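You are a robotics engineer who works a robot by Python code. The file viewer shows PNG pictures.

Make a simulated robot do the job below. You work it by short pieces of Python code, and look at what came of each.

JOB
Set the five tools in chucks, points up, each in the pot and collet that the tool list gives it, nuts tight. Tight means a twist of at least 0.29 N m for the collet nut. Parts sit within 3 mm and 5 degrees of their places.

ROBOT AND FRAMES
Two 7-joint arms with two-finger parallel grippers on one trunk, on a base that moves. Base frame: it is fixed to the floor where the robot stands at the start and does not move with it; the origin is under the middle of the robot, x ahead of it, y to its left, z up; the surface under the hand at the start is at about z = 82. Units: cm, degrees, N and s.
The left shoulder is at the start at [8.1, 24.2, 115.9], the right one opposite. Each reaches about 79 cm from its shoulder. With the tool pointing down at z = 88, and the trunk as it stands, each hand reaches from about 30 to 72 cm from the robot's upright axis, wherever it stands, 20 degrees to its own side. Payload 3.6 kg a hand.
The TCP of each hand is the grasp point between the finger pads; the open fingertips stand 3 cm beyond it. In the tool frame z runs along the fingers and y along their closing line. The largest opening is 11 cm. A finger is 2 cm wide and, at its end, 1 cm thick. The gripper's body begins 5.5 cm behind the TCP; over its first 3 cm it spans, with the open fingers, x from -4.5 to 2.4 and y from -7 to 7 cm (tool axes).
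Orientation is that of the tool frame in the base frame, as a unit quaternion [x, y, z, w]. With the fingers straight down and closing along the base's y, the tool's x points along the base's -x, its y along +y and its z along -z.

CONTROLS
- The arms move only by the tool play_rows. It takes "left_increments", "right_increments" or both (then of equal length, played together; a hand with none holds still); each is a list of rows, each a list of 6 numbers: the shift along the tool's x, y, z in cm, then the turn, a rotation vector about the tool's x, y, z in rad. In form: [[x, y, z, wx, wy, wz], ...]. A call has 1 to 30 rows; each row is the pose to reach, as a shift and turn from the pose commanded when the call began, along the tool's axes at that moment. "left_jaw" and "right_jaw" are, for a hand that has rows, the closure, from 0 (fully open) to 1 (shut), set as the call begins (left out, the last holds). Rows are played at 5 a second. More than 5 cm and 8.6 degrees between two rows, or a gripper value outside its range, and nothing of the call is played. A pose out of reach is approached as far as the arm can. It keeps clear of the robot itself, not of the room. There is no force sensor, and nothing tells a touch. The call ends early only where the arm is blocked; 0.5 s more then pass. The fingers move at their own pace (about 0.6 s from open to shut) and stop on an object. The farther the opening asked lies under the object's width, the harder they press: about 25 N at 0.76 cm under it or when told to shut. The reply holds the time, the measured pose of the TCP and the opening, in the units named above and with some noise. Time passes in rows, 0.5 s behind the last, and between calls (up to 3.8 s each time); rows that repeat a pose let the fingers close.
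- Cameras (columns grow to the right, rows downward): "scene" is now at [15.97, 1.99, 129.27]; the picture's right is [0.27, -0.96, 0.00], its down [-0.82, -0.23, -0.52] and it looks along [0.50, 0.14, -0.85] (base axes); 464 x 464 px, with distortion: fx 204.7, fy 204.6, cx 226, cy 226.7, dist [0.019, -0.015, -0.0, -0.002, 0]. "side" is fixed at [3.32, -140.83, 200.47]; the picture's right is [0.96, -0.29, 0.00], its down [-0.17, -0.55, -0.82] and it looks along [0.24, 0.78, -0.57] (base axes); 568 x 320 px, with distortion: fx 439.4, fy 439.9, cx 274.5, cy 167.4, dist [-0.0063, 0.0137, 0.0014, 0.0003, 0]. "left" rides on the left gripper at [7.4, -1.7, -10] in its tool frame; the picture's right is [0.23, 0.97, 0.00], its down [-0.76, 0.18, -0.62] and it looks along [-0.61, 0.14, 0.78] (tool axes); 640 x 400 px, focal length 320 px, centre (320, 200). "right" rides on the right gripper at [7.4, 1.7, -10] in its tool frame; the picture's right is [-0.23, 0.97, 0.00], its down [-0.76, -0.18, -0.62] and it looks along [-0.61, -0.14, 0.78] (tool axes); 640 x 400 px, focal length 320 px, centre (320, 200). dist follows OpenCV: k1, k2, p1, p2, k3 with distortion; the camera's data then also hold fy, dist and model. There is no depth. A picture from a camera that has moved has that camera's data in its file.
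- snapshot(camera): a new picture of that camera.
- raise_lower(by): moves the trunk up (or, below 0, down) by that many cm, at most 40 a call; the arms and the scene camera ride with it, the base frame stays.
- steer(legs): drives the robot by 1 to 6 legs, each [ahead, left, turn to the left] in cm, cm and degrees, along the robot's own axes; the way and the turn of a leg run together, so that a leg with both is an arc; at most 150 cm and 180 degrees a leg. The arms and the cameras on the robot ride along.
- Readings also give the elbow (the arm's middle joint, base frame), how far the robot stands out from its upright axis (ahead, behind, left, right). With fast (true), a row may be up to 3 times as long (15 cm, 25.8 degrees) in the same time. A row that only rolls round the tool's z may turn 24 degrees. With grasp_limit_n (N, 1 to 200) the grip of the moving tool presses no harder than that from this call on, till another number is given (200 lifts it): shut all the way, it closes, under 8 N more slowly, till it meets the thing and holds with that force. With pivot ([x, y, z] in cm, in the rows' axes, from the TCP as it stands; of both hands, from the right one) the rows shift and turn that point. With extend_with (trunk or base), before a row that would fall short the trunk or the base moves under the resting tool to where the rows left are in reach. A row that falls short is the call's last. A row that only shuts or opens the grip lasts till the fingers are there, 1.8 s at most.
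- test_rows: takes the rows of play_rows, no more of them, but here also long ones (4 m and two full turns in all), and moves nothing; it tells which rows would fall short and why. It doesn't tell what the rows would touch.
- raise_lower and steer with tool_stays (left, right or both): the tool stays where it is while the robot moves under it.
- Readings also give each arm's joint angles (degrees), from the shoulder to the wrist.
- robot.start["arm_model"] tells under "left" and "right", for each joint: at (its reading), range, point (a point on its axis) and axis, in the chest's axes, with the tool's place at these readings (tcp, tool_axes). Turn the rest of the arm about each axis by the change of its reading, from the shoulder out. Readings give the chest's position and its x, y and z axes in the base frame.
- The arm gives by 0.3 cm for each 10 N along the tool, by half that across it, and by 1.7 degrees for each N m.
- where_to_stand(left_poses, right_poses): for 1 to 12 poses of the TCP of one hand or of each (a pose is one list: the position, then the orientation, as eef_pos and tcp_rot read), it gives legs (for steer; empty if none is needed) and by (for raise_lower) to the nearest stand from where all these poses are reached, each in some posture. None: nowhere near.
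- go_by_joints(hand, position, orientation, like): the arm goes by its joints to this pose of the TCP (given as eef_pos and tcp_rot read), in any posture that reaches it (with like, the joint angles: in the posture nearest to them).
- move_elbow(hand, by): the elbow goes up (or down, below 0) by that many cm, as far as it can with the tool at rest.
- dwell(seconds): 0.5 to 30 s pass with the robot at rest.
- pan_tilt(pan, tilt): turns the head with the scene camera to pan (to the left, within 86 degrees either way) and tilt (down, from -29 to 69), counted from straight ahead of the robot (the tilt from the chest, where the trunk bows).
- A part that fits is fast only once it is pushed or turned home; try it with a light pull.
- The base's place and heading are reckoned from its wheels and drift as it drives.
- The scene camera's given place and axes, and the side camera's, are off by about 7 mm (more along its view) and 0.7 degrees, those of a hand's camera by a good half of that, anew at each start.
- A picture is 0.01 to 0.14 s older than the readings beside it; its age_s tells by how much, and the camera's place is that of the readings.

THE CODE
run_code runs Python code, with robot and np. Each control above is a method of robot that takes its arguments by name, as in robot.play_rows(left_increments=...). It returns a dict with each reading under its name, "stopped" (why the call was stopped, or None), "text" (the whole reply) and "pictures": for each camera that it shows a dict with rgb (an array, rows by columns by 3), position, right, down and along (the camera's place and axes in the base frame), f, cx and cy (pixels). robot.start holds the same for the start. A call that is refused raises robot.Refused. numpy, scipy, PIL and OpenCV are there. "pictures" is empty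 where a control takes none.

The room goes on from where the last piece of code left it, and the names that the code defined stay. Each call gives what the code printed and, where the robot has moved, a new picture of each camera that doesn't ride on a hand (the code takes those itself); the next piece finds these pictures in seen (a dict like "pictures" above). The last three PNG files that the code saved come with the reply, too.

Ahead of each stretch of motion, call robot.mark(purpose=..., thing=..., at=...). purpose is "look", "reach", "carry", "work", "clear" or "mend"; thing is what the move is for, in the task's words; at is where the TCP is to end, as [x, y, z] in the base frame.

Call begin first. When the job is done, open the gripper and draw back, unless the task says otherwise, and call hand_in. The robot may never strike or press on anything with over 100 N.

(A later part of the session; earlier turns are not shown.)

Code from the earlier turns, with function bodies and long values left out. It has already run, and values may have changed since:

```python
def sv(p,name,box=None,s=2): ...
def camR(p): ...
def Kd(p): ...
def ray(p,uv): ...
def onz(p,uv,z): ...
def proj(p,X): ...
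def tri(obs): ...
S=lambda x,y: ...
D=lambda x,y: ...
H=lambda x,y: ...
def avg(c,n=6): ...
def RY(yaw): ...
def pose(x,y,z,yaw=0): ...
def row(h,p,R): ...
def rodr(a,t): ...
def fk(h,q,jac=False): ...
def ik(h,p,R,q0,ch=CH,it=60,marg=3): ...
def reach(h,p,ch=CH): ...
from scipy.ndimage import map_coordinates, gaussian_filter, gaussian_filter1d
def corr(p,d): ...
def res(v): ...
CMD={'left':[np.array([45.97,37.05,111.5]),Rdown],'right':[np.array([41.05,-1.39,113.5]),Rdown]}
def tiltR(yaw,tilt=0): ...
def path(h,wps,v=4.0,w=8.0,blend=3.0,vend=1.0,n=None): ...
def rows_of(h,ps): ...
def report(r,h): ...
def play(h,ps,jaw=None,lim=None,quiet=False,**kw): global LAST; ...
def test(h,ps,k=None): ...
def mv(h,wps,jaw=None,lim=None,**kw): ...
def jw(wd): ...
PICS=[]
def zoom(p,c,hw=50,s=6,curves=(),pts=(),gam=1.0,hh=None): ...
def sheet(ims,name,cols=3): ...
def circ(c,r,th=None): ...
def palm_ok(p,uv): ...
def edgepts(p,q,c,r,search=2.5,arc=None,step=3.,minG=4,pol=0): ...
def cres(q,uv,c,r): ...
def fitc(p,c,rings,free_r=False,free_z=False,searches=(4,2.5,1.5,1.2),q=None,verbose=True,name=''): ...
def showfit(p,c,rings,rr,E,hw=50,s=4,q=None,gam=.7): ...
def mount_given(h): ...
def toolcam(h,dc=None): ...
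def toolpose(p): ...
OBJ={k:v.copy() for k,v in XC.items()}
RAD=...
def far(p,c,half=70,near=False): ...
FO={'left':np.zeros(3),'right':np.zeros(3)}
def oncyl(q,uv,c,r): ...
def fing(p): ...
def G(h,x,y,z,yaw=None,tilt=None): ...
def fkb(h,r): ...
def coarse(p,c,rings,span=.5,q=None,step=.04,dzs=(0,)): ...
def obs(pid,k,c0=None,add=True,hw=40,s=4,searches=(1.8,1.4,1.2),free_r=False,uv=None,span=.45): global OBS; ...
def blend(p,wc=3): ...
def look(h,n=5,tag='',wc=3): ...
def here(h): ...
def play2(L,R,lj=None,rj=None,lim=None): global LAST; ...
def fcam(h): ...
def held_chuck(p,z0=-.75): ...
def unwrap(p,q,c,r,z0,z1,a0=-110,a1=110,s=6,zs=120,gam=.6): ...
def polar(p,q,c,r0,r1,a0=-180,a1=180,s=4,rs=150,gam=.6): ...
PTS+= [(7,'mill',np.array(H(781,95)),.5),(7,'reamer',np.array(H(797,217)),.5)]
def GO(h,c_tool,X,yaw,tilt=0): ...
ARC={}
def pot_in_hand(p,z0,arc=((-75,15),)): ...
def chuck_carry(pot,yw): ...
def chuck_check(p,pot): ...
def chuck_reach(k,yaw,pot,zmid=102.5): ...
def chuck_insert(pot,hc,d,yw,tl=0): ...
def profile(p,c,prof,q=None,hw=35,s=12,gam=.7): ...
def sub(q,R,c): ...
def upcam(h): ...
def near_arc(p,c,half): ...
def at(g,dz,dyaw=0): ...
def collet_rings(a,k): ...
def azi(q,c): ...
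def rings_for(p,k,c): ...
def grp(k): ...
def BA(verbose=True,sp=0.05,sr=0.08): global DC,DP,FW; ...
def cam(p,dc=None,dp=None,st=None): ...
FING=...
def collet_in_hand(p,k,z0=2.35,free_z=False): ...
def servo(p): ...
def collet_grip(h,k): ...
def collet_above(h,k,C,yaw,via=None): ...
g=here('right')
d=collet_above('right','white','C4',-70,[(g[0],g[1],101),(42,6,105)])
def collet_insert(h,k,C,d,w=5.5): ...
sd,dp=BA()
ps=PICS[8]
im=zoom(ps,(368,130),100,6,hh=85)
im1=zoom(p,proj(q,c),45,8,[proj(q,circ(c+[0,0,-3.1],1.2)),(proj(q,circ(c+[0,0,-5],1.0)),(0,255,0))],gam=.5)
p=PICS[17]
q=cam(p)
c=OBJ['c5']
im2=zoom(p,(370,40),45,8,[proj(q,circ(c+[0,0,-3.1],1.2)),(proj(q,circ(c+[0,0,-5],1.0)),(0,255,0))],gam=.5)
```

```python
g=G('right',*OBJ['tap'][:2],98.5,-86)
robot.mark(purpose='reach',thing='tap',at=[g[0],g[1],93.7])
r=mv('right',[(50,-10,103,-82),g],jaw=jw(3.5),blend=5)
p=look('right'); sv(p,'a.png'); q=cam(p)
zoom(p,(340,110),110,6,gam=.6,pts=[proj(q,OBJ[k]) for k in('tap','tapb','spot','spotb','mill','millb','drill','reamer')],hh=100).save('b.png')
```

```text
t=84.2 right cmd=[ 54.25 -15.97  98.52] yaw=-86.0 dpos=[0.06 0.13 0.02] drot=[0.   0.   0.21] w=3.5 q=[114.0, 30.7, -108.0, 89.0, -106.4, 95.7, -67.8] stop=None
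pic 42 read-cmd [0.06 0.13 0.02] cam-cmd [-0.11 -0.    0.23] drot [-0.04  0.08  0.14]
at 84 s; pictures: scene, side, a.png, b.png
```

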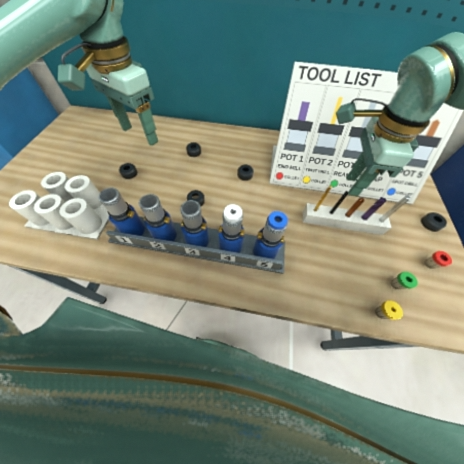

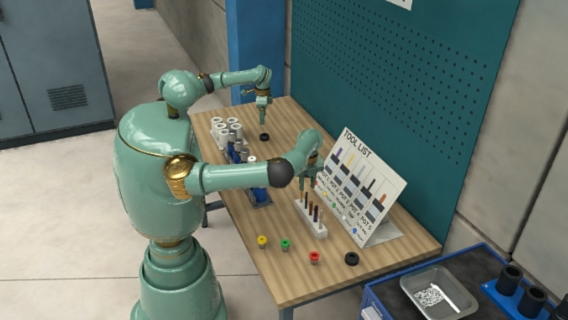

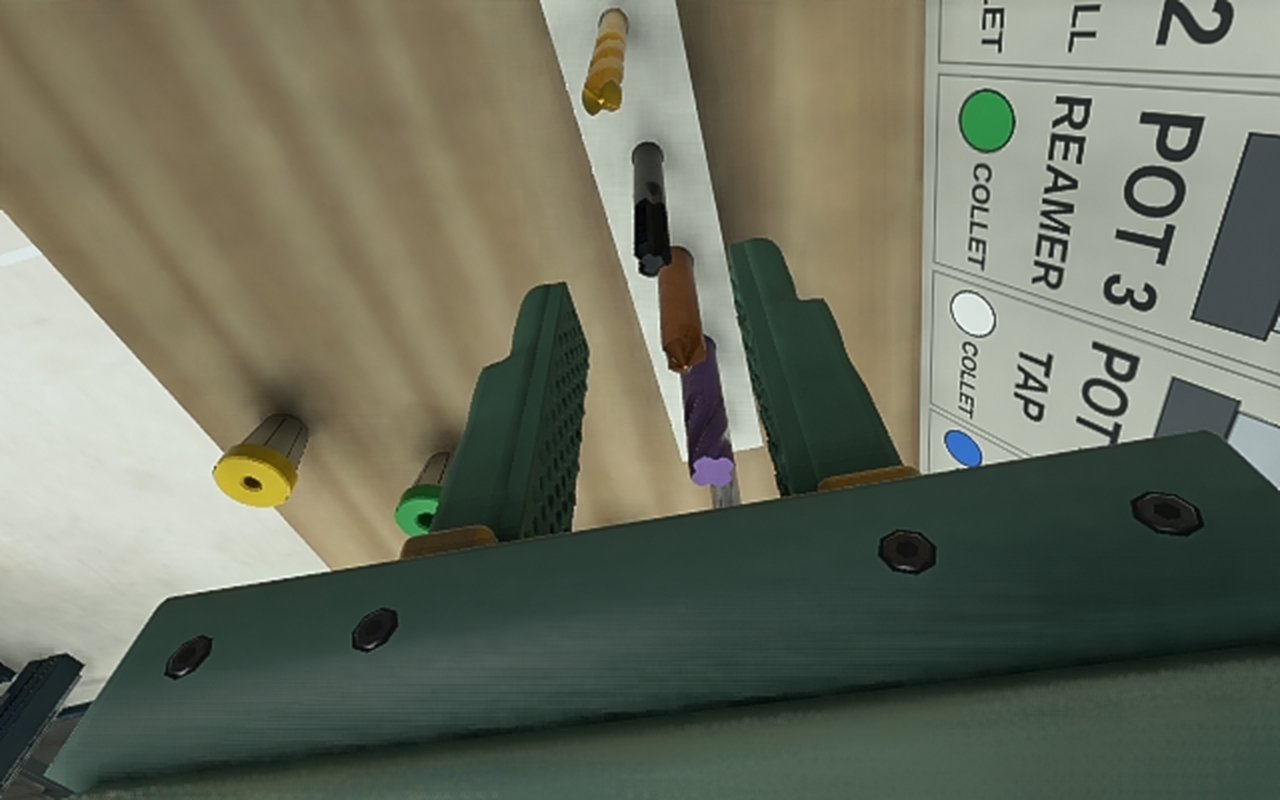

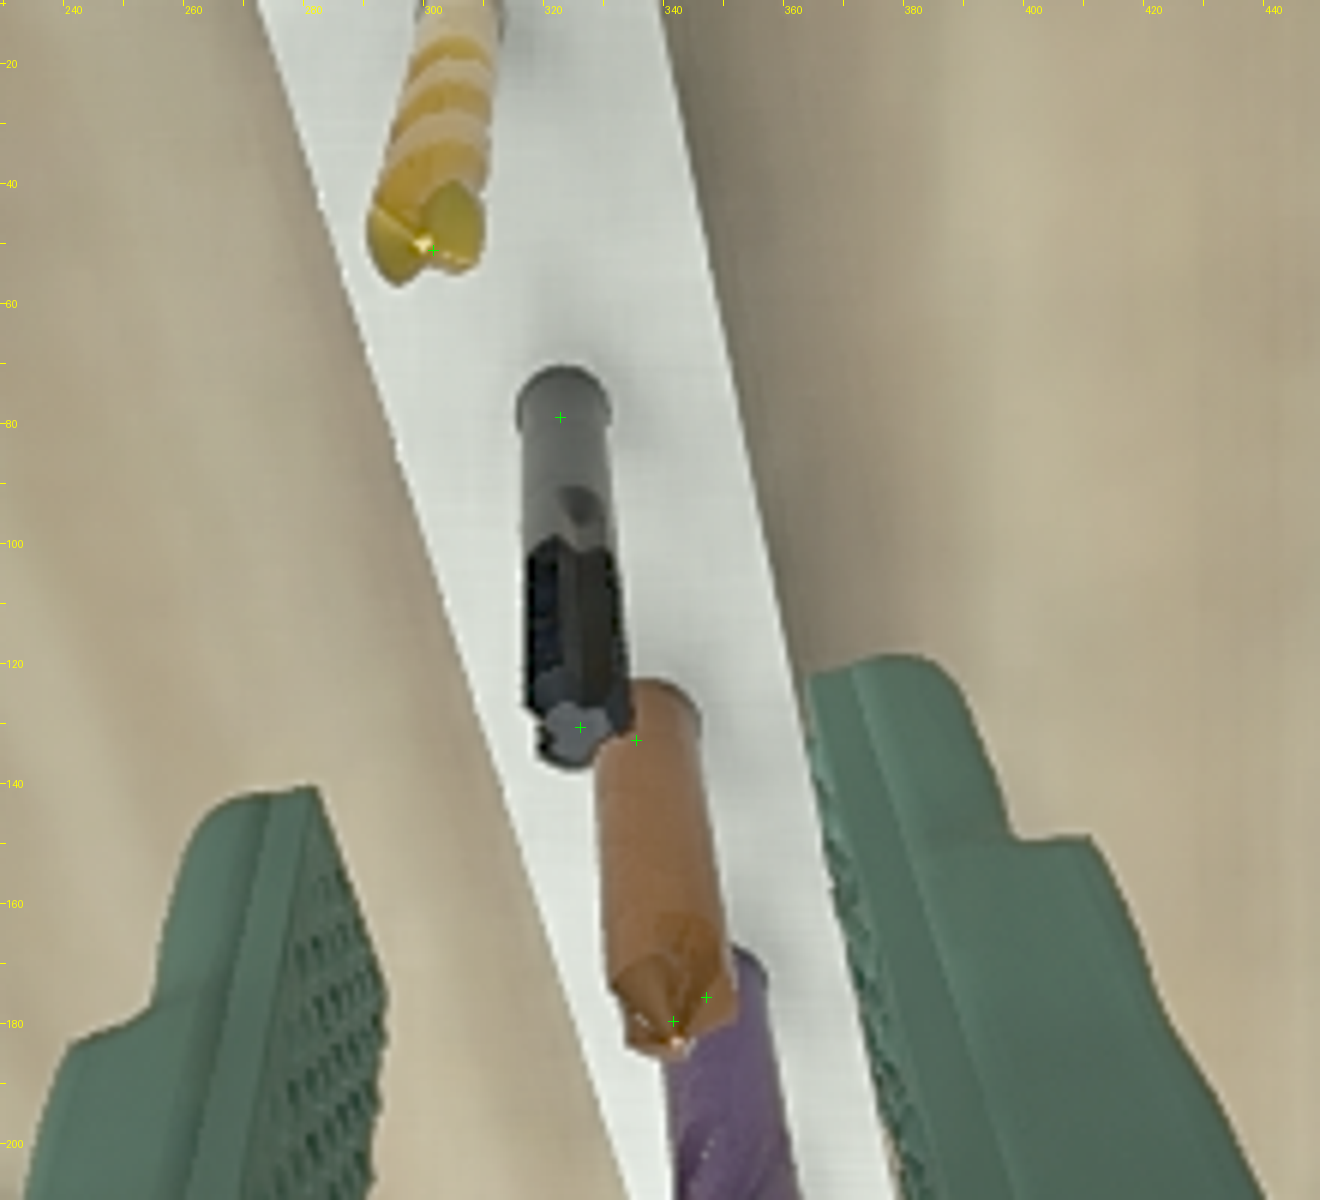

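```python
PTS+=[(42,'tap',np.array([325.5,131.3]),.5),(42,'tapb',np.array([323.5,78.]),.5),(42,'spot',np.array([342.5,183.3]),.5),(42,'drill',np.array([300,50.]),.5),(42,'mill',np.array(H(713,471)),.5),(34,'spot',np.array(H(326,463)),.6)]
obs(42,'yellow',span=.3)
sd,dp=BA(False)
for k in('tap','tapb','spot','spotb','drill','drillb','mill','millb','reamer','reamerb'): print(k,OBJ[k],sd[k])
e=servo(PICS[42]); print(e)
X=np.r_[OBJ['tap'][:2]*.75+OBJ['tapb'][:2]*.25,OBJ['tap'][2]+.1]-e
r=mv('right',[tuple(X)],v=2.5)
p=look('right'); q=cam(p)
zoom(p,(325,150),80,6,gam=.6,pts=[proj(q,OBJ[k]) for k in('tap','tapb','spot','spotb')]+list(proj(fcam('right'),[[0,0,0.1],[0,0,3],[0,0,8.1]])),hh=80).save('b.png')
```

```text
yellow pic 42 c [32.507, -28.114, 86.159] r [1.789, 1.789, 0.565, 0.449] n [33, 36, 27, 35] med 0.29
cost 917.1 n 5238 fing rms 0.22
tap [ 54.23 -15.91  93.62] [0.05 0.06]
tapb [ 54.25 -15.85  85.54] [0.06 0.06]
spot [ 54.68 -20.09  92.43] [0.06 0.08]
spotb [ 54.56 -20.14  85.54] [0.15 0.13]
drill [ 53.81 -11.69  94.8 ] [0.05 0.05]
drillb [ 53.84 -11.73  85.54] [0.09 0.08]
mill [ 55.1  -24.15  93.01] [0.05 0.07]
millb [ 55.04 -24.32  85.54] [0.15 0.13]
reamer [ 55.42 -28.32  94.72] [0.07 0.09]
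reamerb [ 55.53 -28.51  85.54] [0.14 0.13]
[0.01 0.07 0.01]
t=85.2 right cmd=[ 54.22 -15.97  93.71] yaw=-86.0 dpos=[ 0.12 -0.07  0.05] drot=[-0.08  0.08  0.21] w=3.5 q=[108.7, 30.5, -108.9, 88.9, -108.7, 90.6, -64.9] stop=None
pic 43 read-cmd [ 0.12 -0.07  0.05] cam-cmd [-0.07 -0.2   0.09] drot [-0.22  0.09  0.08]
at 85 s; pictures: scene, side, b.png
```

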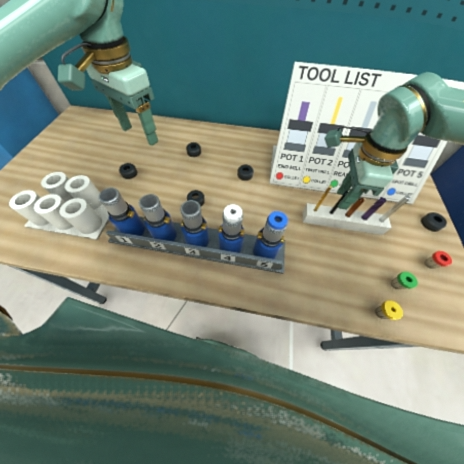

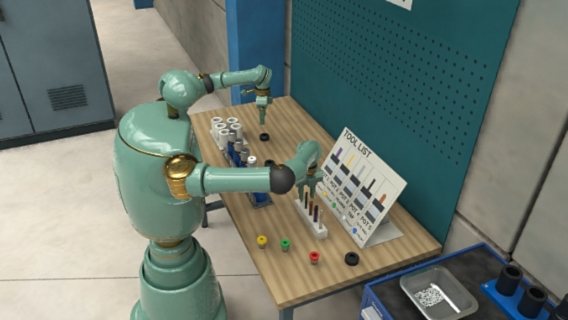

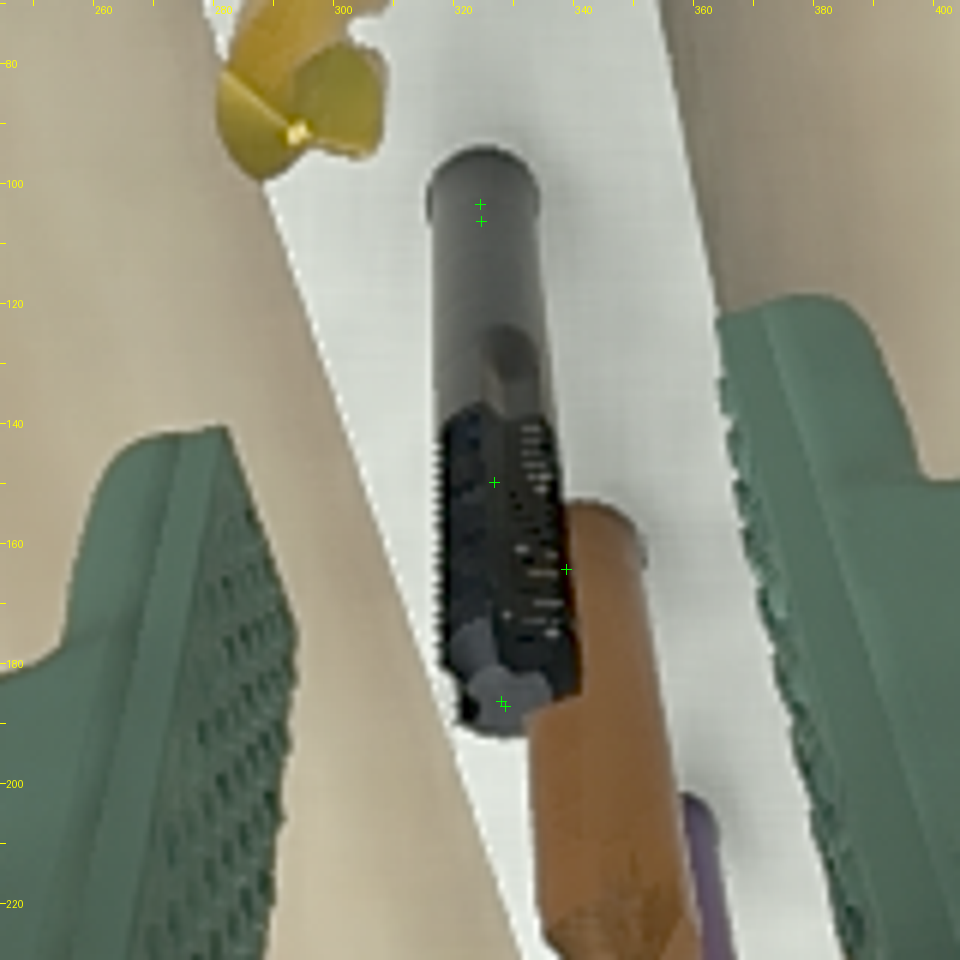

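```python
g=here('right'); play('right',[g,g],jaw=1.0)
t=G('right',*OBJ['Kwhite'][:2],109.9,-86)
robot.mark(purpose='carry',thing='tap to pot 4',at=[t[0],t[1],103.3])
r=mv('right',[(g[0],g[1],106),(47,-4,111.5),t],blend=5)
p=look('right'); q=cam(p); sv(p,'a.png',s=1.5)
ps=look('scene')
sheet([zoom(p,(325,100),45,8,gam=.6,pts=list(proj(fcam('right'),[[0,0,0.1],[0,0,8],[0,0,11.2]])),hh=50),zoom(ps,(233,195),25,14,gam=.7,hh=28)],'b.png')
```

```text
t=86.0 right cmd=[ 54.22 -15.97  93.71] yaw=-86.0 dpos=[ 0.01  0.08 -0.09] drot=[-0.08 -0.08  0.21] w=0.88 q=[108.6, 30.5, -108.9, 89.1, -108.8, 90.5, -64.6] stop=None
t=88.9 right cmd=[ 38.3    7.29 109.93] yaw=-86.0 dpos=[-0.09  0.22 -0.05] drot=[-0.08  0.08  0.21] w=0.88 q=[125.0, 0.4, -92.0, 93.2, -98.1, 105.4, -35.9] stop=None
pic 44 read-cmd [-0.09  0.22 -0.05] cam-cmd [-0.21 -0.02 -0.04] drot [-0.16  0.09  0.11]
at 89 s; pictures: scene, side, a.png, b.png
```

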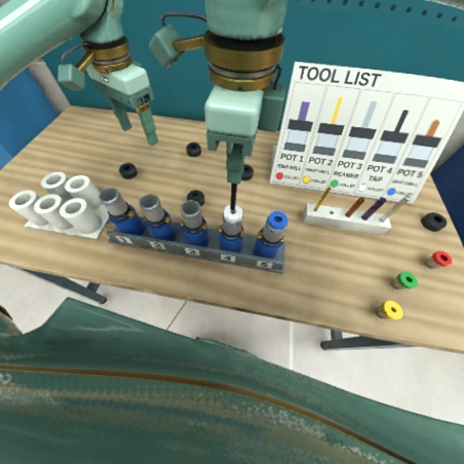

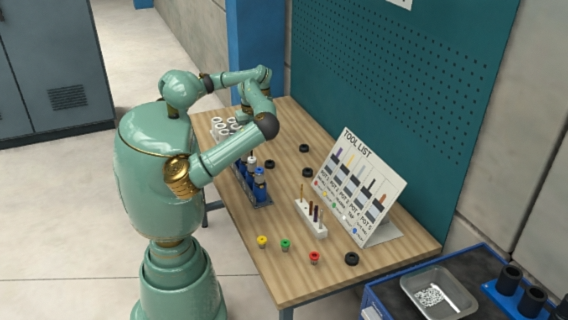

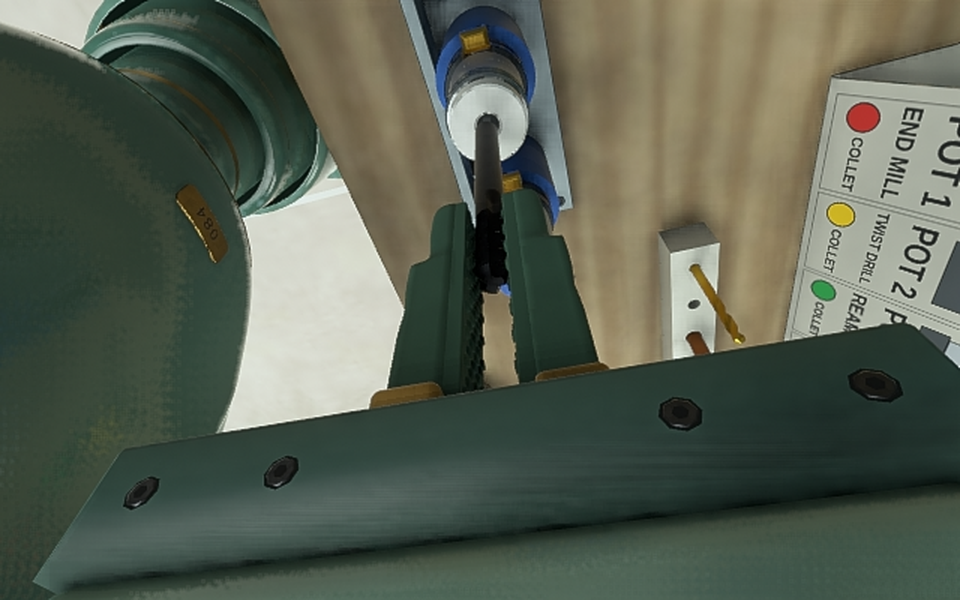

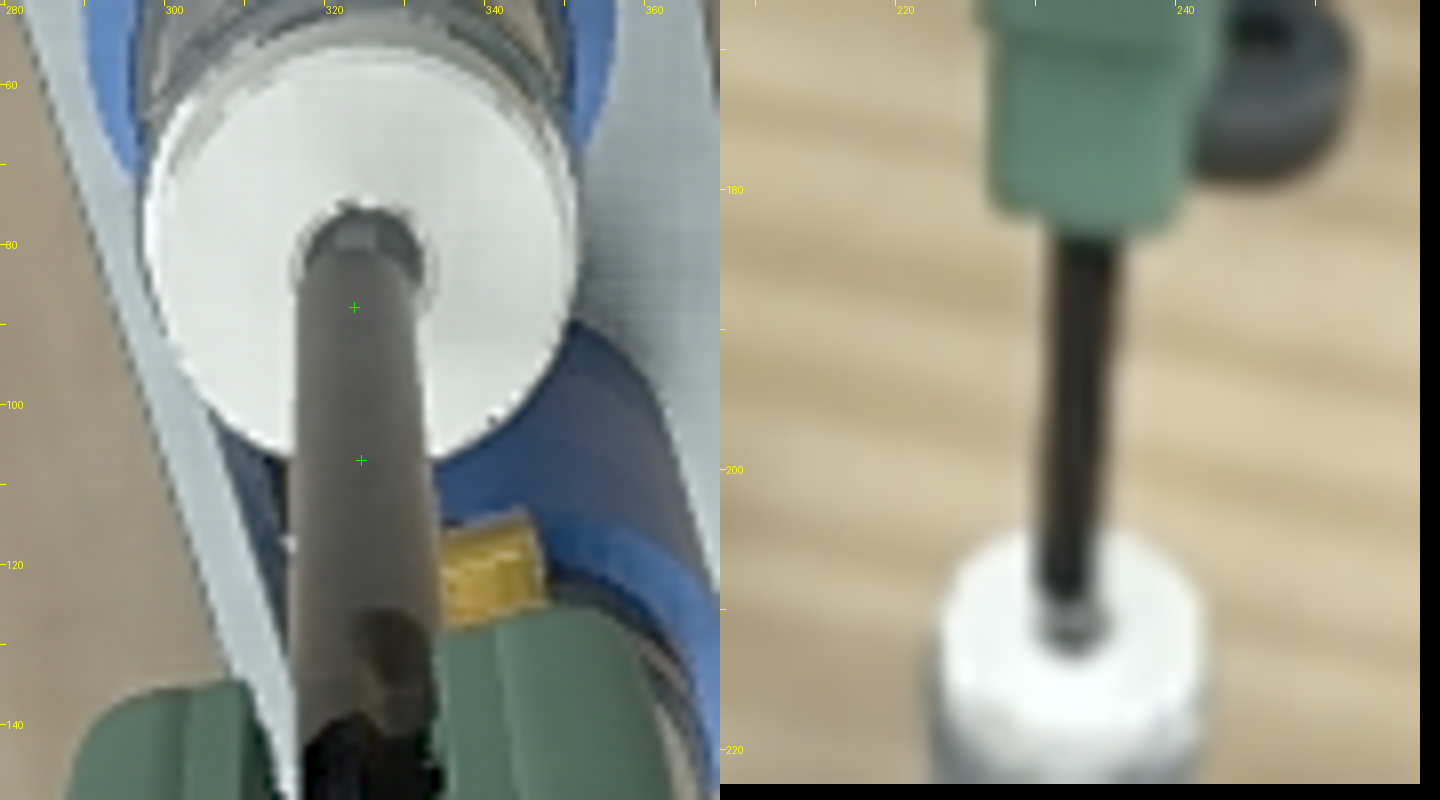

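```python
def rod_edges(p,q,A,B,r,n=40,search=3.0):
    """centre line points of a rod between 3D points A and B, from its two silhouettes"""
    f=gaussian_filter(p['rgb'].astype(np.float32),(.5,.5,0)); out=[]
    for t in np.linspace(0,1,n):
        X=np.array(A)+(np.array(B)-A)*t; u=proj(q,X); d=proj(q,X+(np.array(B)-A)*.01)-u; d/=np.linalg.norm(d); nn=np.array([d[1],-d[0]])
        side=np.cross(np.array(B)-A,X-q['position']); side/=np.linalg.norm(side); e=[]
        for sg in(-1,1):
            s0=(proj(q,X+sg*r*side)-u)@nn; s=s0+np.arange(-search,search,.2); U=u+s[:,None]*nn
            pr=np.stack([map_coordinates(f[...,k],[U[:,1],U[:,0]],order=1) for k in range(3)],1); g=np.linalg.norm(gaussian_filter1d(pr,2,axis=0,order=1,mode='nearest'),axis=1)
            k=g.argmax(); e.append(s[k])
        out.append((t,np.mean(e),abs(e[1]-e[0]),*(u+nn*np.mean(e))))
    return np.array(out)
ARC[44,'Kwhite']=None; del ARC[44,'Kwhite']
cc,im=obs(44,'Kwhite',hw=40,s=8,span=.3); im.save('a.png')
t,R=fing(PICS[44]); print('collet in finger frame',R.T@(cc-t),'world',cc-(t+R@[0,0,11.2]))
q=fcam('right'); print(rod_edges(PICS[44],q,[0,0,5.5],[0,0,10.8],.45,10))
```

```text
Kwhite pic 44 c [38.336, 7.312, 97.797] r [1.788, 1.787, 0.561, 0.514] n [34, 28, 28, 8] med 0.22
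collet in finger frame [-0.05  0.1  12.08] world [ 0.1  -0.05 -0.88]
[[  0.     0.69  19.12 324.97 126.  ]
 [  0.11   0.49  19.05 324.93 121.14]
 [  0.22   0.39  19.61 324.8  116.53]
 [  0.33  -0.11  18.99 325.09 112.15]
 [  0.44   0.19  18.39 324.58 108.02]
 [  0.56   0.09  16.21 324.49 104.07]
 [  0.67  -0.01  16.05 324.4  100.31]
 [  0.78  -0.    15.7  324.23  96.73]
 [  0.89  -0.    14.97 324.06  93.31]
 [  1.    -0.1   14.86 324.    90.04]]
at 89 s; pictures: a.png
```

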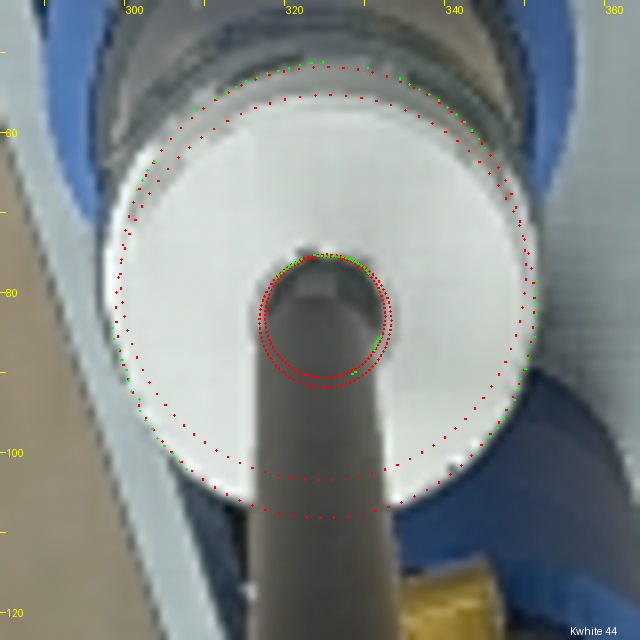

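```python
g=here('right'); g[:2]+=[.1,-.08]
r=play('right',[at(g,dz) for dz in(-.25,-.6,-.95,-1.3,-1.7)])
p=look('right',wc=1); ps=look('scene')
sheet([zoom(p,(325,100),45,8,gam=.6,pts=list(proj(fcam('right'),[[0,0,0.1],[0,0,8],[0,0,11.2]])),hh=50),zoom(ps,(233,195),25,14,gam=.7,hh=28)],'b.png')
cc,im=obs(p['id'],'Kwhite',add=False,span=.3); t,R=fing(p); print('collet in finger frame',R.T@(cc-t))
```

```text
t=90.3 right cmd=[ 38.4    7.21 108.23] yaw=-86.0 dpos=[ 0.   -0.01  0.11] drot=[-0.25  0.23  0.3 ] w=0.88 q=[122.7, 0.6, -92.4, 94.0, -99.9, 104.8, -35.0] stop=None
pic 46 read-cmd [ 0.   -0.01  0.11] cam-cmd [-0.03 -0.15  0.16] drot [-0.33  0.34  0.13]
Kwhite pic 46 c [38.313, 7.215, 97.797] r [1.788, 1.787, 0.561, 0.514] n [32, 26, 20, 4] med 0.33
collet in finger frame [ 0.06 -0.02 10.49]
at 90 s; pictures: scene, side, b.png
```

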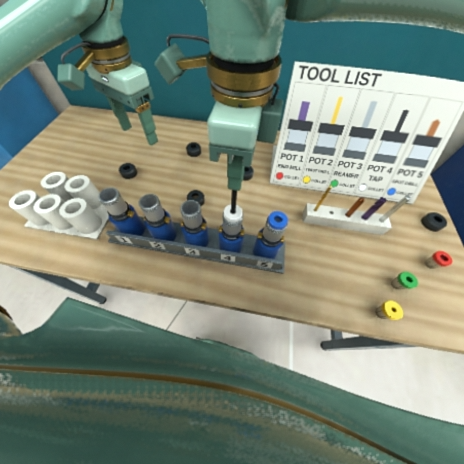

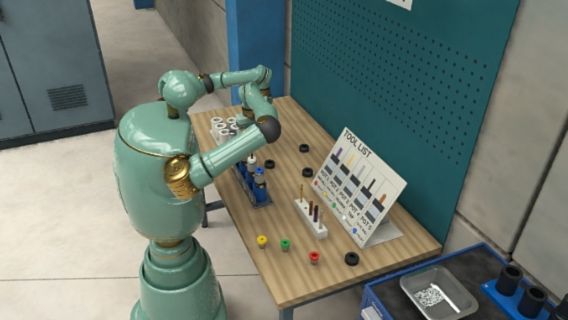

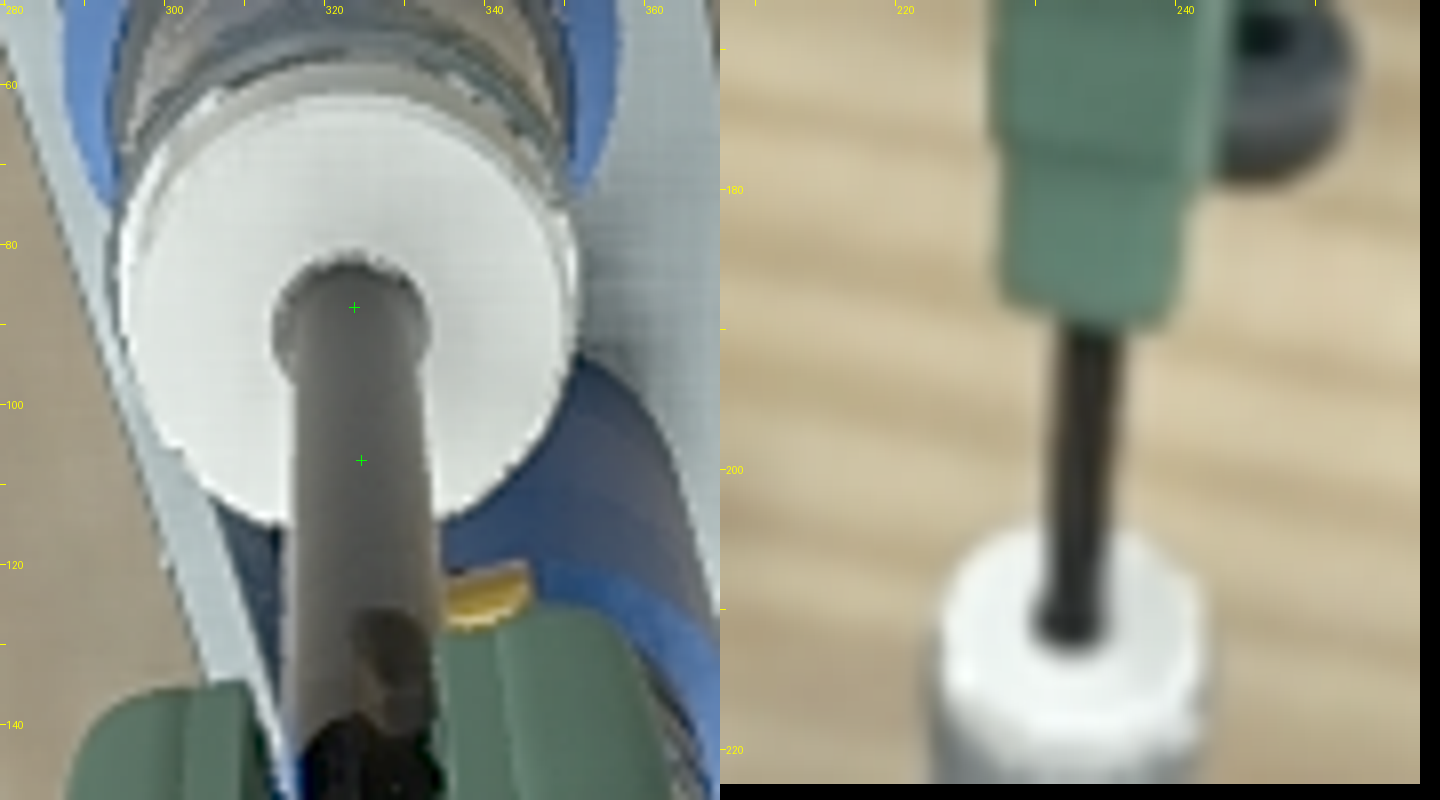

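```python
g=here('right'); g[0]-=.02
r=play('right',[np.r_[g[:2],z,g[3:]] for z in(107.5,106.4,105.3,104.4,103.8,103.4,103.1)])
p=look('right',wc=1); zoom(p,(325,140),70,6,gam=.6,hh=70).save('b.png')
```

```text
t=92.0 right cmd=[ 38.38   7.21 103.1 ] yaw=-86.0 dpos=[ 0.03 -0.01  0.38] drot=[-0.08  0.08  0.13] w=0.88 q=[117.7, 0.5, -95.5, 97.0, -103.4, 99.8, -30.3] stop=None
pic 48 read-cmd [ 0.03 -0.01  0.38] cam-cmd [-0.29 -0.03  0.58] drot [-0.05  0.05  0.1 ]
at 92 s; pictures: scene, side, b.png
```

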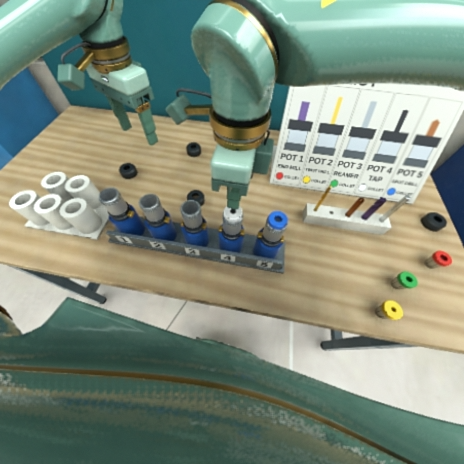

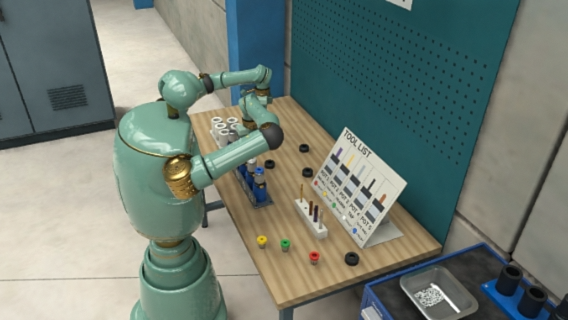

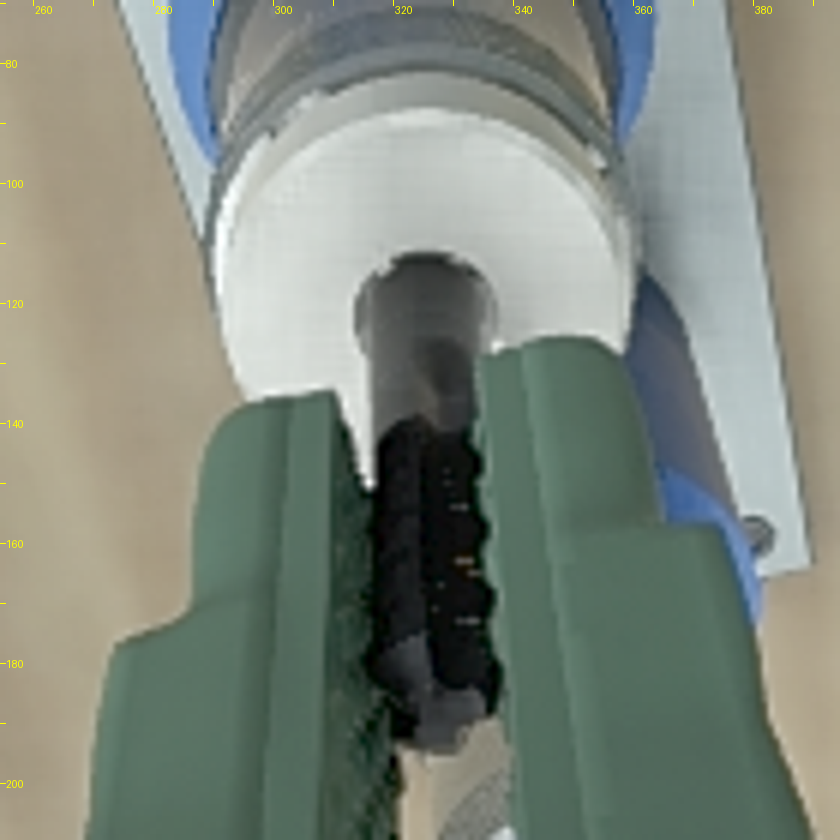

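```python
def tool_release(h,ztip,w=3.5):
    g=here(h); robot.mark(purpose='clear',thing='tool',at=[g[0],g[1],ztip+4.5])
    play(h,[np.r_[g[:2],z,g[3:]] for z in(g[2]+.2,g[2]+.5,ztip+2.5,ztip+4.5)],jaw=jw(w))
    return look(h)
p=tool_release('right',103.4); zoom(p,(325,120),70,5,gam=.6).save('a.png')
def tool_reach(k,name,yaw=-86,via=(),dz=.15,e=np.array([0,.03,0])):
    X=np.r_[OBJ[k][:2]*.75+OBJ[k+'b'][:2]*.25,OBJ[k][2]+dz]; g=G('right',*(X-e),yaw)
    robot.mark(purpose='reach',thing=name,at=list(g[:3]))
    mv('right',list(via)+[(g[0],g[1],101,yaw),g],blend=2.5)
    p=look('right'); q=cam(p); t,R=fing(p)
    zoom(p,(325,150),80,6,gam=.6,pts=[proj(q,OBJ[k]),proj(q,OBJ[k+'b'])],curves=[proj(fcam('right'),[[0,0,z] for z in np.arange(0,8,.25)])],hh=80).save('b.png'); print('tip in finger frame',R.T@(OBJ[k]-t)); return p
p=tool_reach('spot','spot drill',via=[(47,-4,108)])
```

```text
t=93.3 right cmd=[ 38.38   7.21 107.9 ] yaw=-86.0 dpos=[-0.01 -0.1  -0.05] drot=[-0.08  0.08  0.13] w=3.5 q=[122.6, 0.7, -92.8, 94.6, -99.9, 103.9, -34.2] stop=None
pic 49 read-cmd [-0.01 -0.1  -0.05] cam-cmd [-0.19 -0.08  0.08] drot [-0.17  0.16  0.07]
t=96.0 right cmd=[ 54.64 -20.19  92.6 ] yaw=-86.0 dpos=[-0.06  0.11 -0.  ] drot=[-0.17  0.16  0.13] w=3.5 q=[108.4, 35.4, -110.7, 89.1, -108.7, 89.0, -69.0] stop=None
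pic 50 read-cmd [-0.06  0.11 -0.  ] cam-cmd [-0.07 -0.25  0.05] drot [-0.22  0.14  0.01]
tip in finger frame [0.07 0.06 0.16]
at 96 s; pictures: scene, side, a.png, b.png
```

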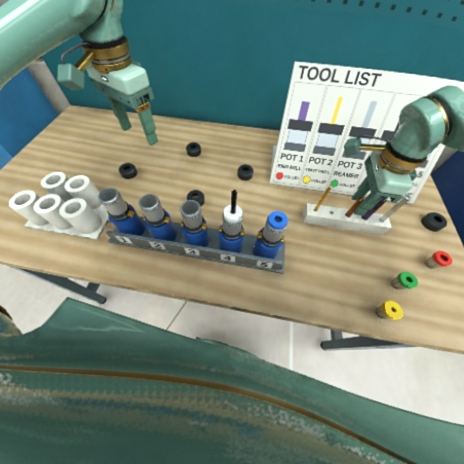

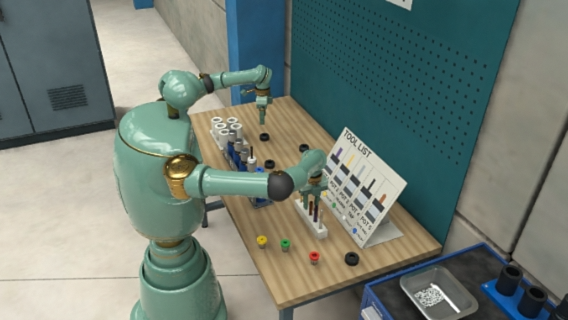

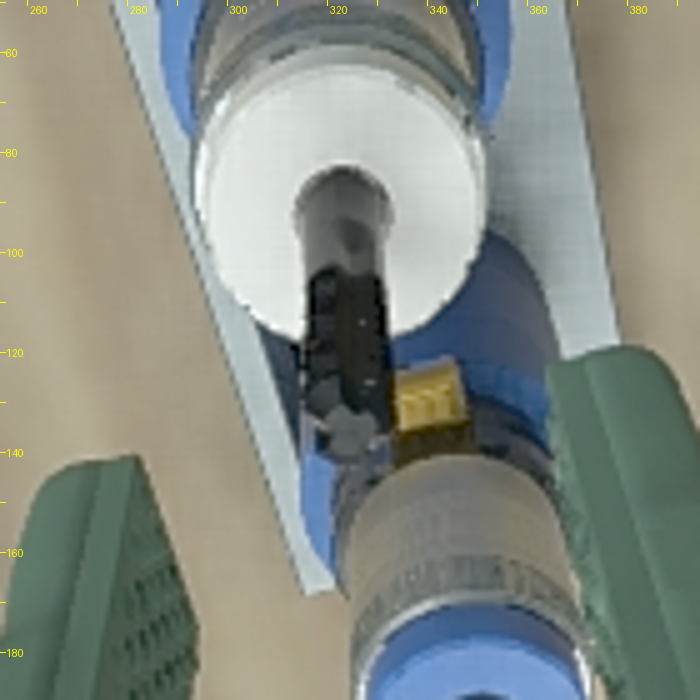

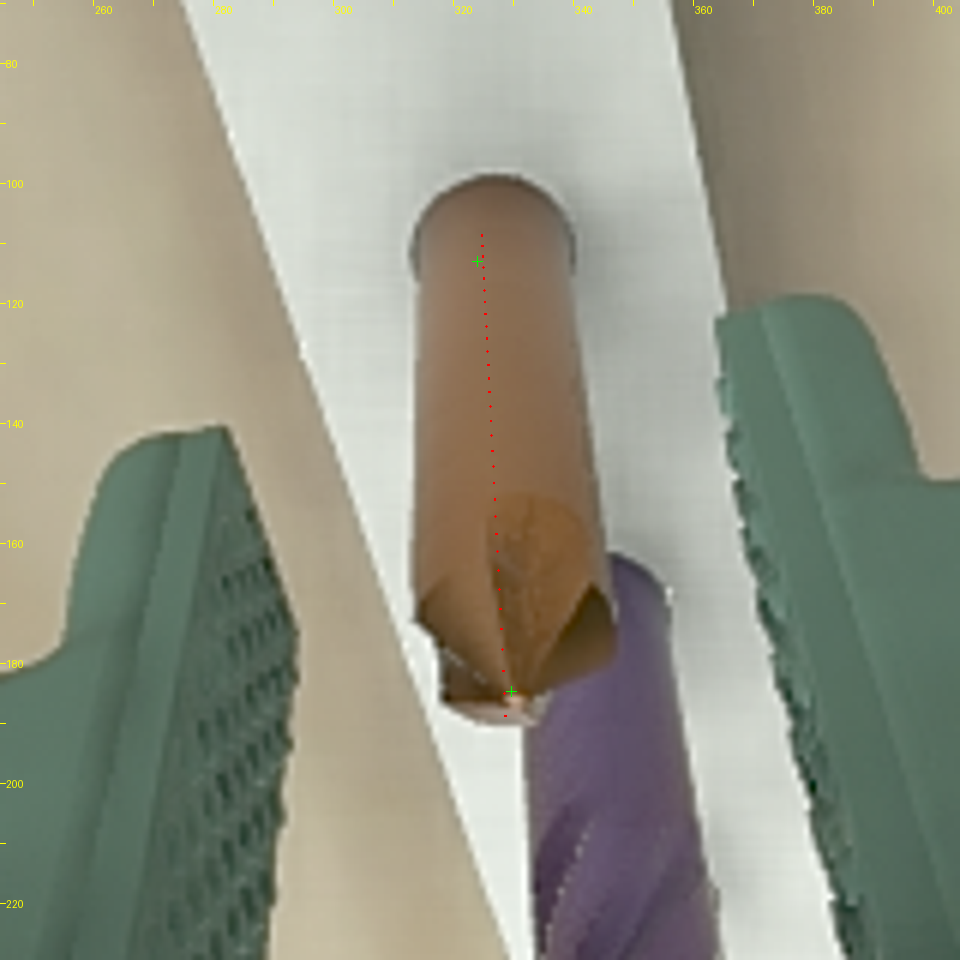

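```python
def tool_carry(name,K,shift,via,yaw=None):
    g=here('right'); g[:2]+=shift; play('right',[g,g],jaw=1.0)
    L=g[2]-82.5; t=G('right',*OBJ[K][:2],97.8+.85+L,yaw)
    robot.mark(purpose='carry',thing=name,at=[t[0],t[1],92.25+L])
    mv('right',[(g[0],g[1],g[2]+13)]+list(via)+[t],blend=5)
    return L
def tool_check(K,L,r):
    p=look('right'); ps=look('scene',n=8); k=K[1:]
    cc,im=obs(p['id'],K,hw=40,s=8,span=.3); t,R=fing(p); cf=R.T@(cc-t); q=fcam('right')
    E=rod_edges(p,q,[0,0,L-4],[0,0,L-.3],r,8,search=3.5); print(E[:,1:3].T)
    u=proj(cam(ps),OBJ[K])
    sheet([zoom(p,(325,90),40,9,gam=.6,pts=[proj(q,[0,0,L])],curves=[proj(q,circ([0,0,L],r)),(proj(q,circ(cf,RAD['kD'+k])),(0,255,0))]),zoom(ps,u-[0,8],24,15,gam=.7)],'b.png')
    print('collet in finger frame',cf,'L',L); return cf,R
L=tool_carry('spot drill to pot 5','Kblue',[.07,.03],[(46,-8,110.5)])
cf,R=tool_check('Kblue',L,.68)
```

```text
t=96.8 right cmd=[ 54.71 -20.16  92.6 ] yaw=-86.0 dpos=[ 0.06  0.09 -0.01] drot=[-0.17  0.16  0.13] w=1.29 q=[108.4, 35.3, -110.7, 88.9, -108.6, 89.1, -69.1] stop=None
t=99.5 right cmd=[ 39.17  -1.3  108.78] yaw=-86.0 dpos=[-0.12  0.    0.12] drot=[-0.01  0.16  0.13] w=1.28 q=[124.7, 16.3, -93.9, 107.4, -98.9, 104.2, -37.4] stop=None
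pic 51 read-cmd [-0.12  0.    0.12] cam-cmd [-0.23 -0.15  0.15] drot [-0.16 -0.01  0.02]
Kblue pic 51 c [39.235, -1.186, 97.797] r [1.788, 1.787, 0.824, 0.717] n [33, 35, 16, 2] med 0.2
[[-0.01 -0.11 -0.01 -0.11 -0.01 -0.11 -0.01 -0.31]
 [26.05 25.65 24.87 24.52 23.8  23.5  22.42 22.16]]
collet in finger frame [ 0.11  0.13 11.01] L 10.102713376520313
at 99 s; pictures: scene, side, b.png
```

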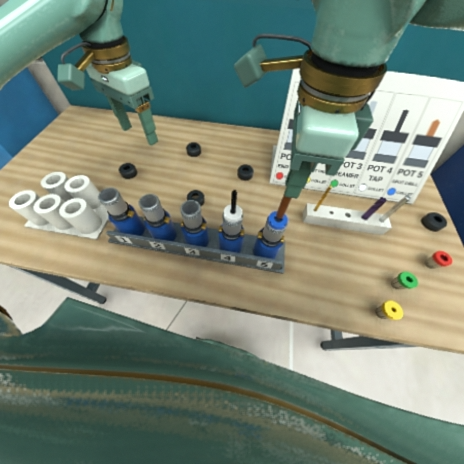

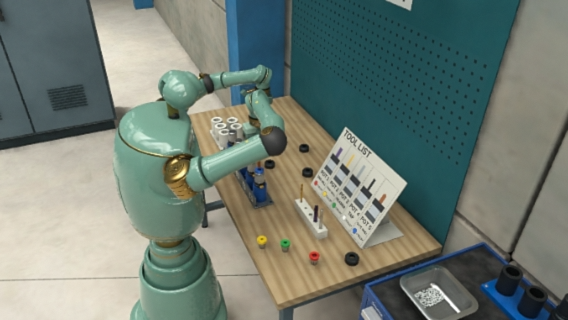

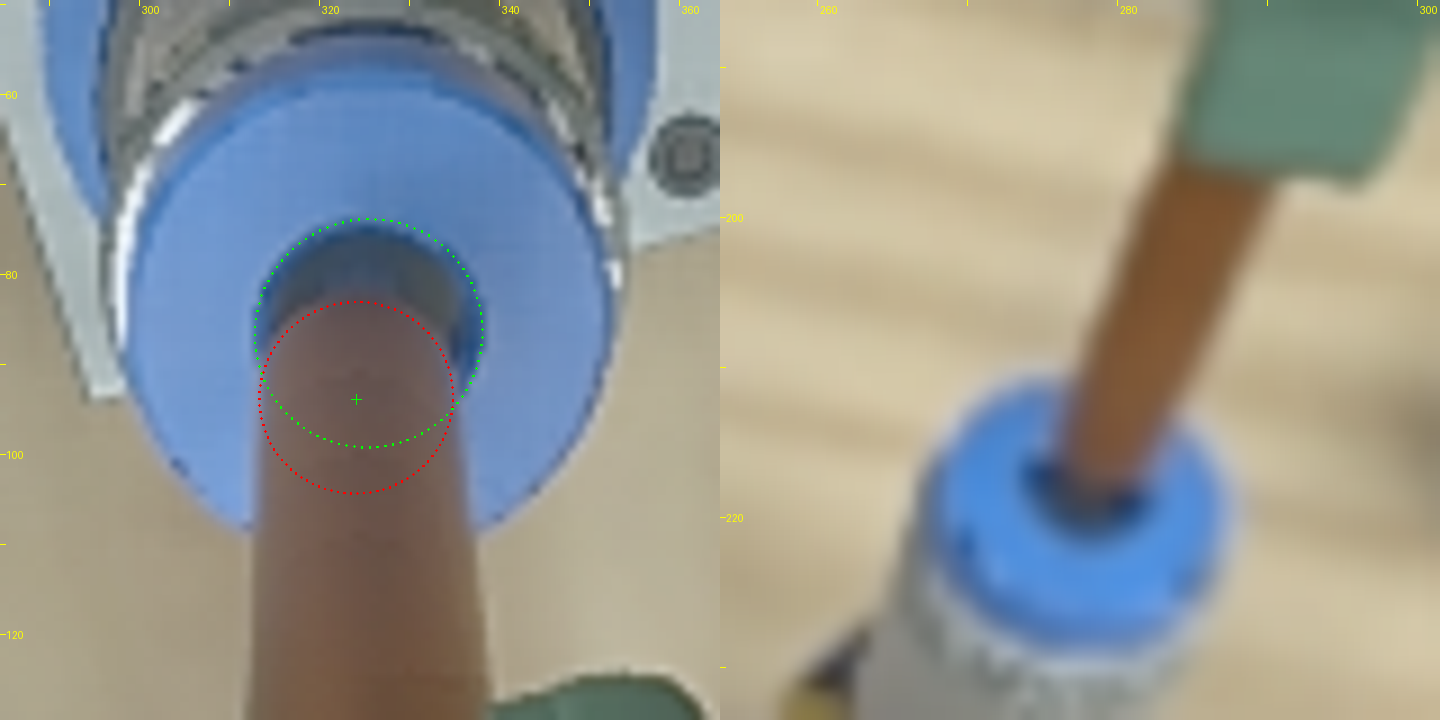

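```python
def tool_insert(L,corr_t,R,gap):
    g=here('right'); g[:2]+=(R@np.r_[corr_t,0])[:2]
    r=play('right',[at(g,dz) for dz in(-.25,-.6,-gap-.05,-gap-.4,-gap-.8)])
    p=look('right',wc=1); zoom(p,(325,130),75,5,gam=.6).save('a.png')
    if p['tri'][1:,2].mean()-p['tri'][0,2]>.33: raise RuntimeError('did not enter')
    z1=92.28+L; g=here('right')
    r=play('right',[np.r_[g[:2],z,g[3:]] for z in(g[2]-.7,g[2]-1.8,z1+1.9,z1+1.0,z1+.4,z1,z1-.3)])
    p=look('right',wc=0); zoom(p,(325,130),75,5,gam=.6).save('b.png'); print('bottom z',fing(p)[0][2]-L); return p
p=tool_insert(L,[.07,.12],R,.9)
```

```text
t=100.8 right cmd=[ 39.28  -1.22 107.08] yaw=-86.0 dpos=[-0.03  0.02  0.05] drot=[-0.34  0.31  0.13] w=1.28 q=[123.0, 15.9, -95.1, 107.8, -100.1, 102.7, -36.3] stop=None
pic 53 read-cmd [-0.03  0.02  0.05] cam-cmd [-0.11 -0.19  0.14] drot [-0.48  0.24  0.07]
t=102.4 right cmd=[ 39.28  -1.22 102.08] yaw=-86.0 dpos=[0.01 0.04 0.28] drot=[-0.25  0.07  0.3 ] w=1.28 q=[117.8, 15.7, -98.2, 110.2, -104.4, 97.8, -31.8] stop=None
pic 54 read-cmd [0.01 0.04 0.28] cam-cmd [-0.16 -0.24  0.38] drot [-0.38  0.05 -0.1 ]
bottom z 92.2817609918087
at 102 s; pictures: scene, side, a.png, b.png
```

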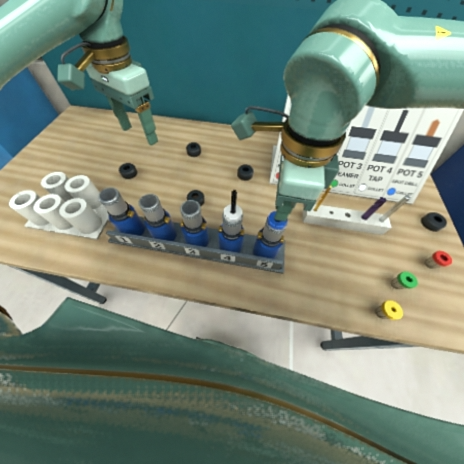

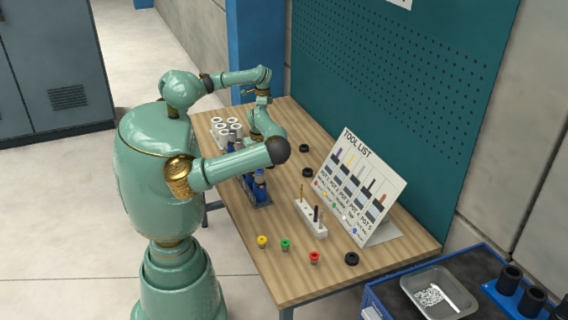

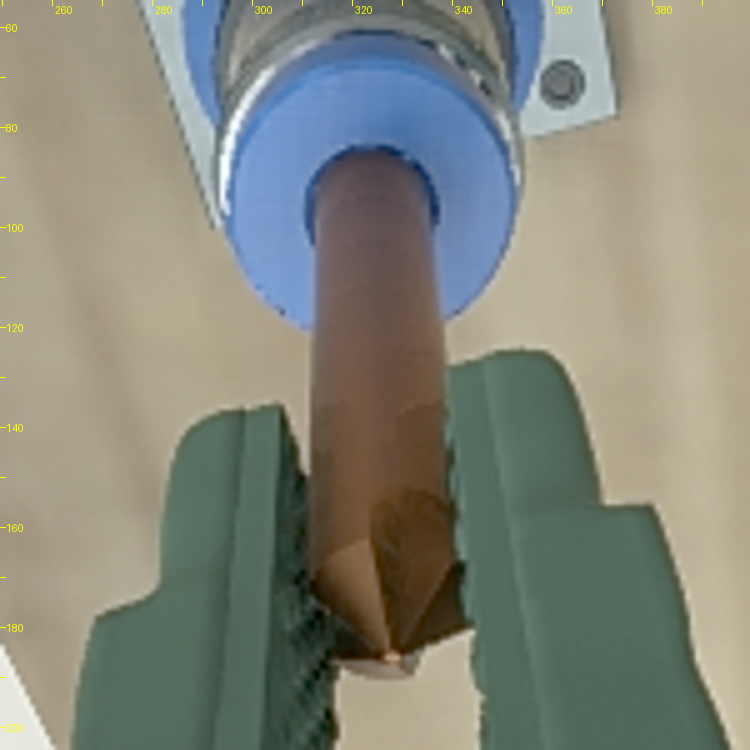

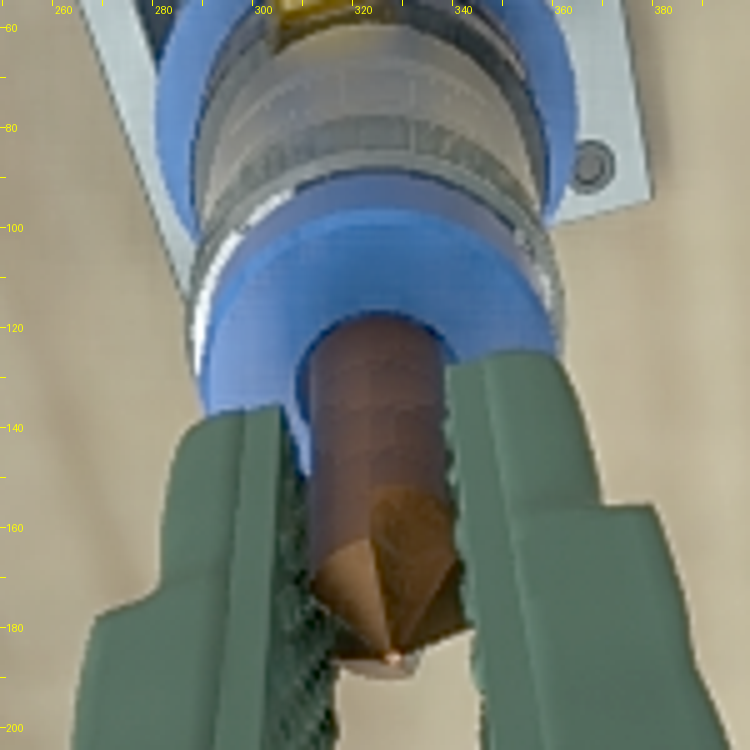

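```python
p=tool_release('right',102.2); zoom(p,(325,120),70,5,gam=.6).save('c.png')
print(OBJ['nE'])
g=G('right',*OBJ['nE'][:2],90.5,-32)
robot.mark(purpose='reach',thing='collet nut for pot 5',at=[g[0],g[1],85.9])
r=mv('right',[(g[0]-2,g[1]+3,102,-36),g],jaw=jw(7.5),blend=5)
p=look('right'); sv(p,'a.png',s=1.5); q=cam(p)
profile(p,OBJ['nE'],[(1.066,0),(2.15,0),(2.5,-.35),(2.5,-2.3)],hw=60,s=8,gam=.45).save('b.png')
```

```text
t=103.8 right cmd=[ 39.28  -1.22 106.7 ] yaw=-86.0 dpos=[0.06 0.04 0.05] drot=[-0.25  0.07  0.3 ] w=3.49 q=[122.6, 15.9, -95.3, 108.3, -100.5, 101.9, -35.5] stop=None
pic 55 read-cmd [0.06 0.04 0.05] cam-cmd [-0.13 -0.01  0.16] drot [-0.18  0.07  0.01]
[ 61.44 -44.21  84.48]
t=107.5 right cmd=[ 61.49 -44.25  90.53] yaw=-32.0 dpos=[ 0.03 -0.04 -0.07] drot=[-0.11  0.03 -0.05] w=7.48 q=[103.6, 41.3, -116.4, 47.2, -97.4, 88.9, -171.5] stop=None
pic 56 read-cmd [ 0.03 -0.04 -0.07] cam-cmd [-0.05 -0.17  0.21] drot [-0.1  -0.11 -0.06]
at 108 s; pictures: scene, side, c.png, a.png, b.png
```

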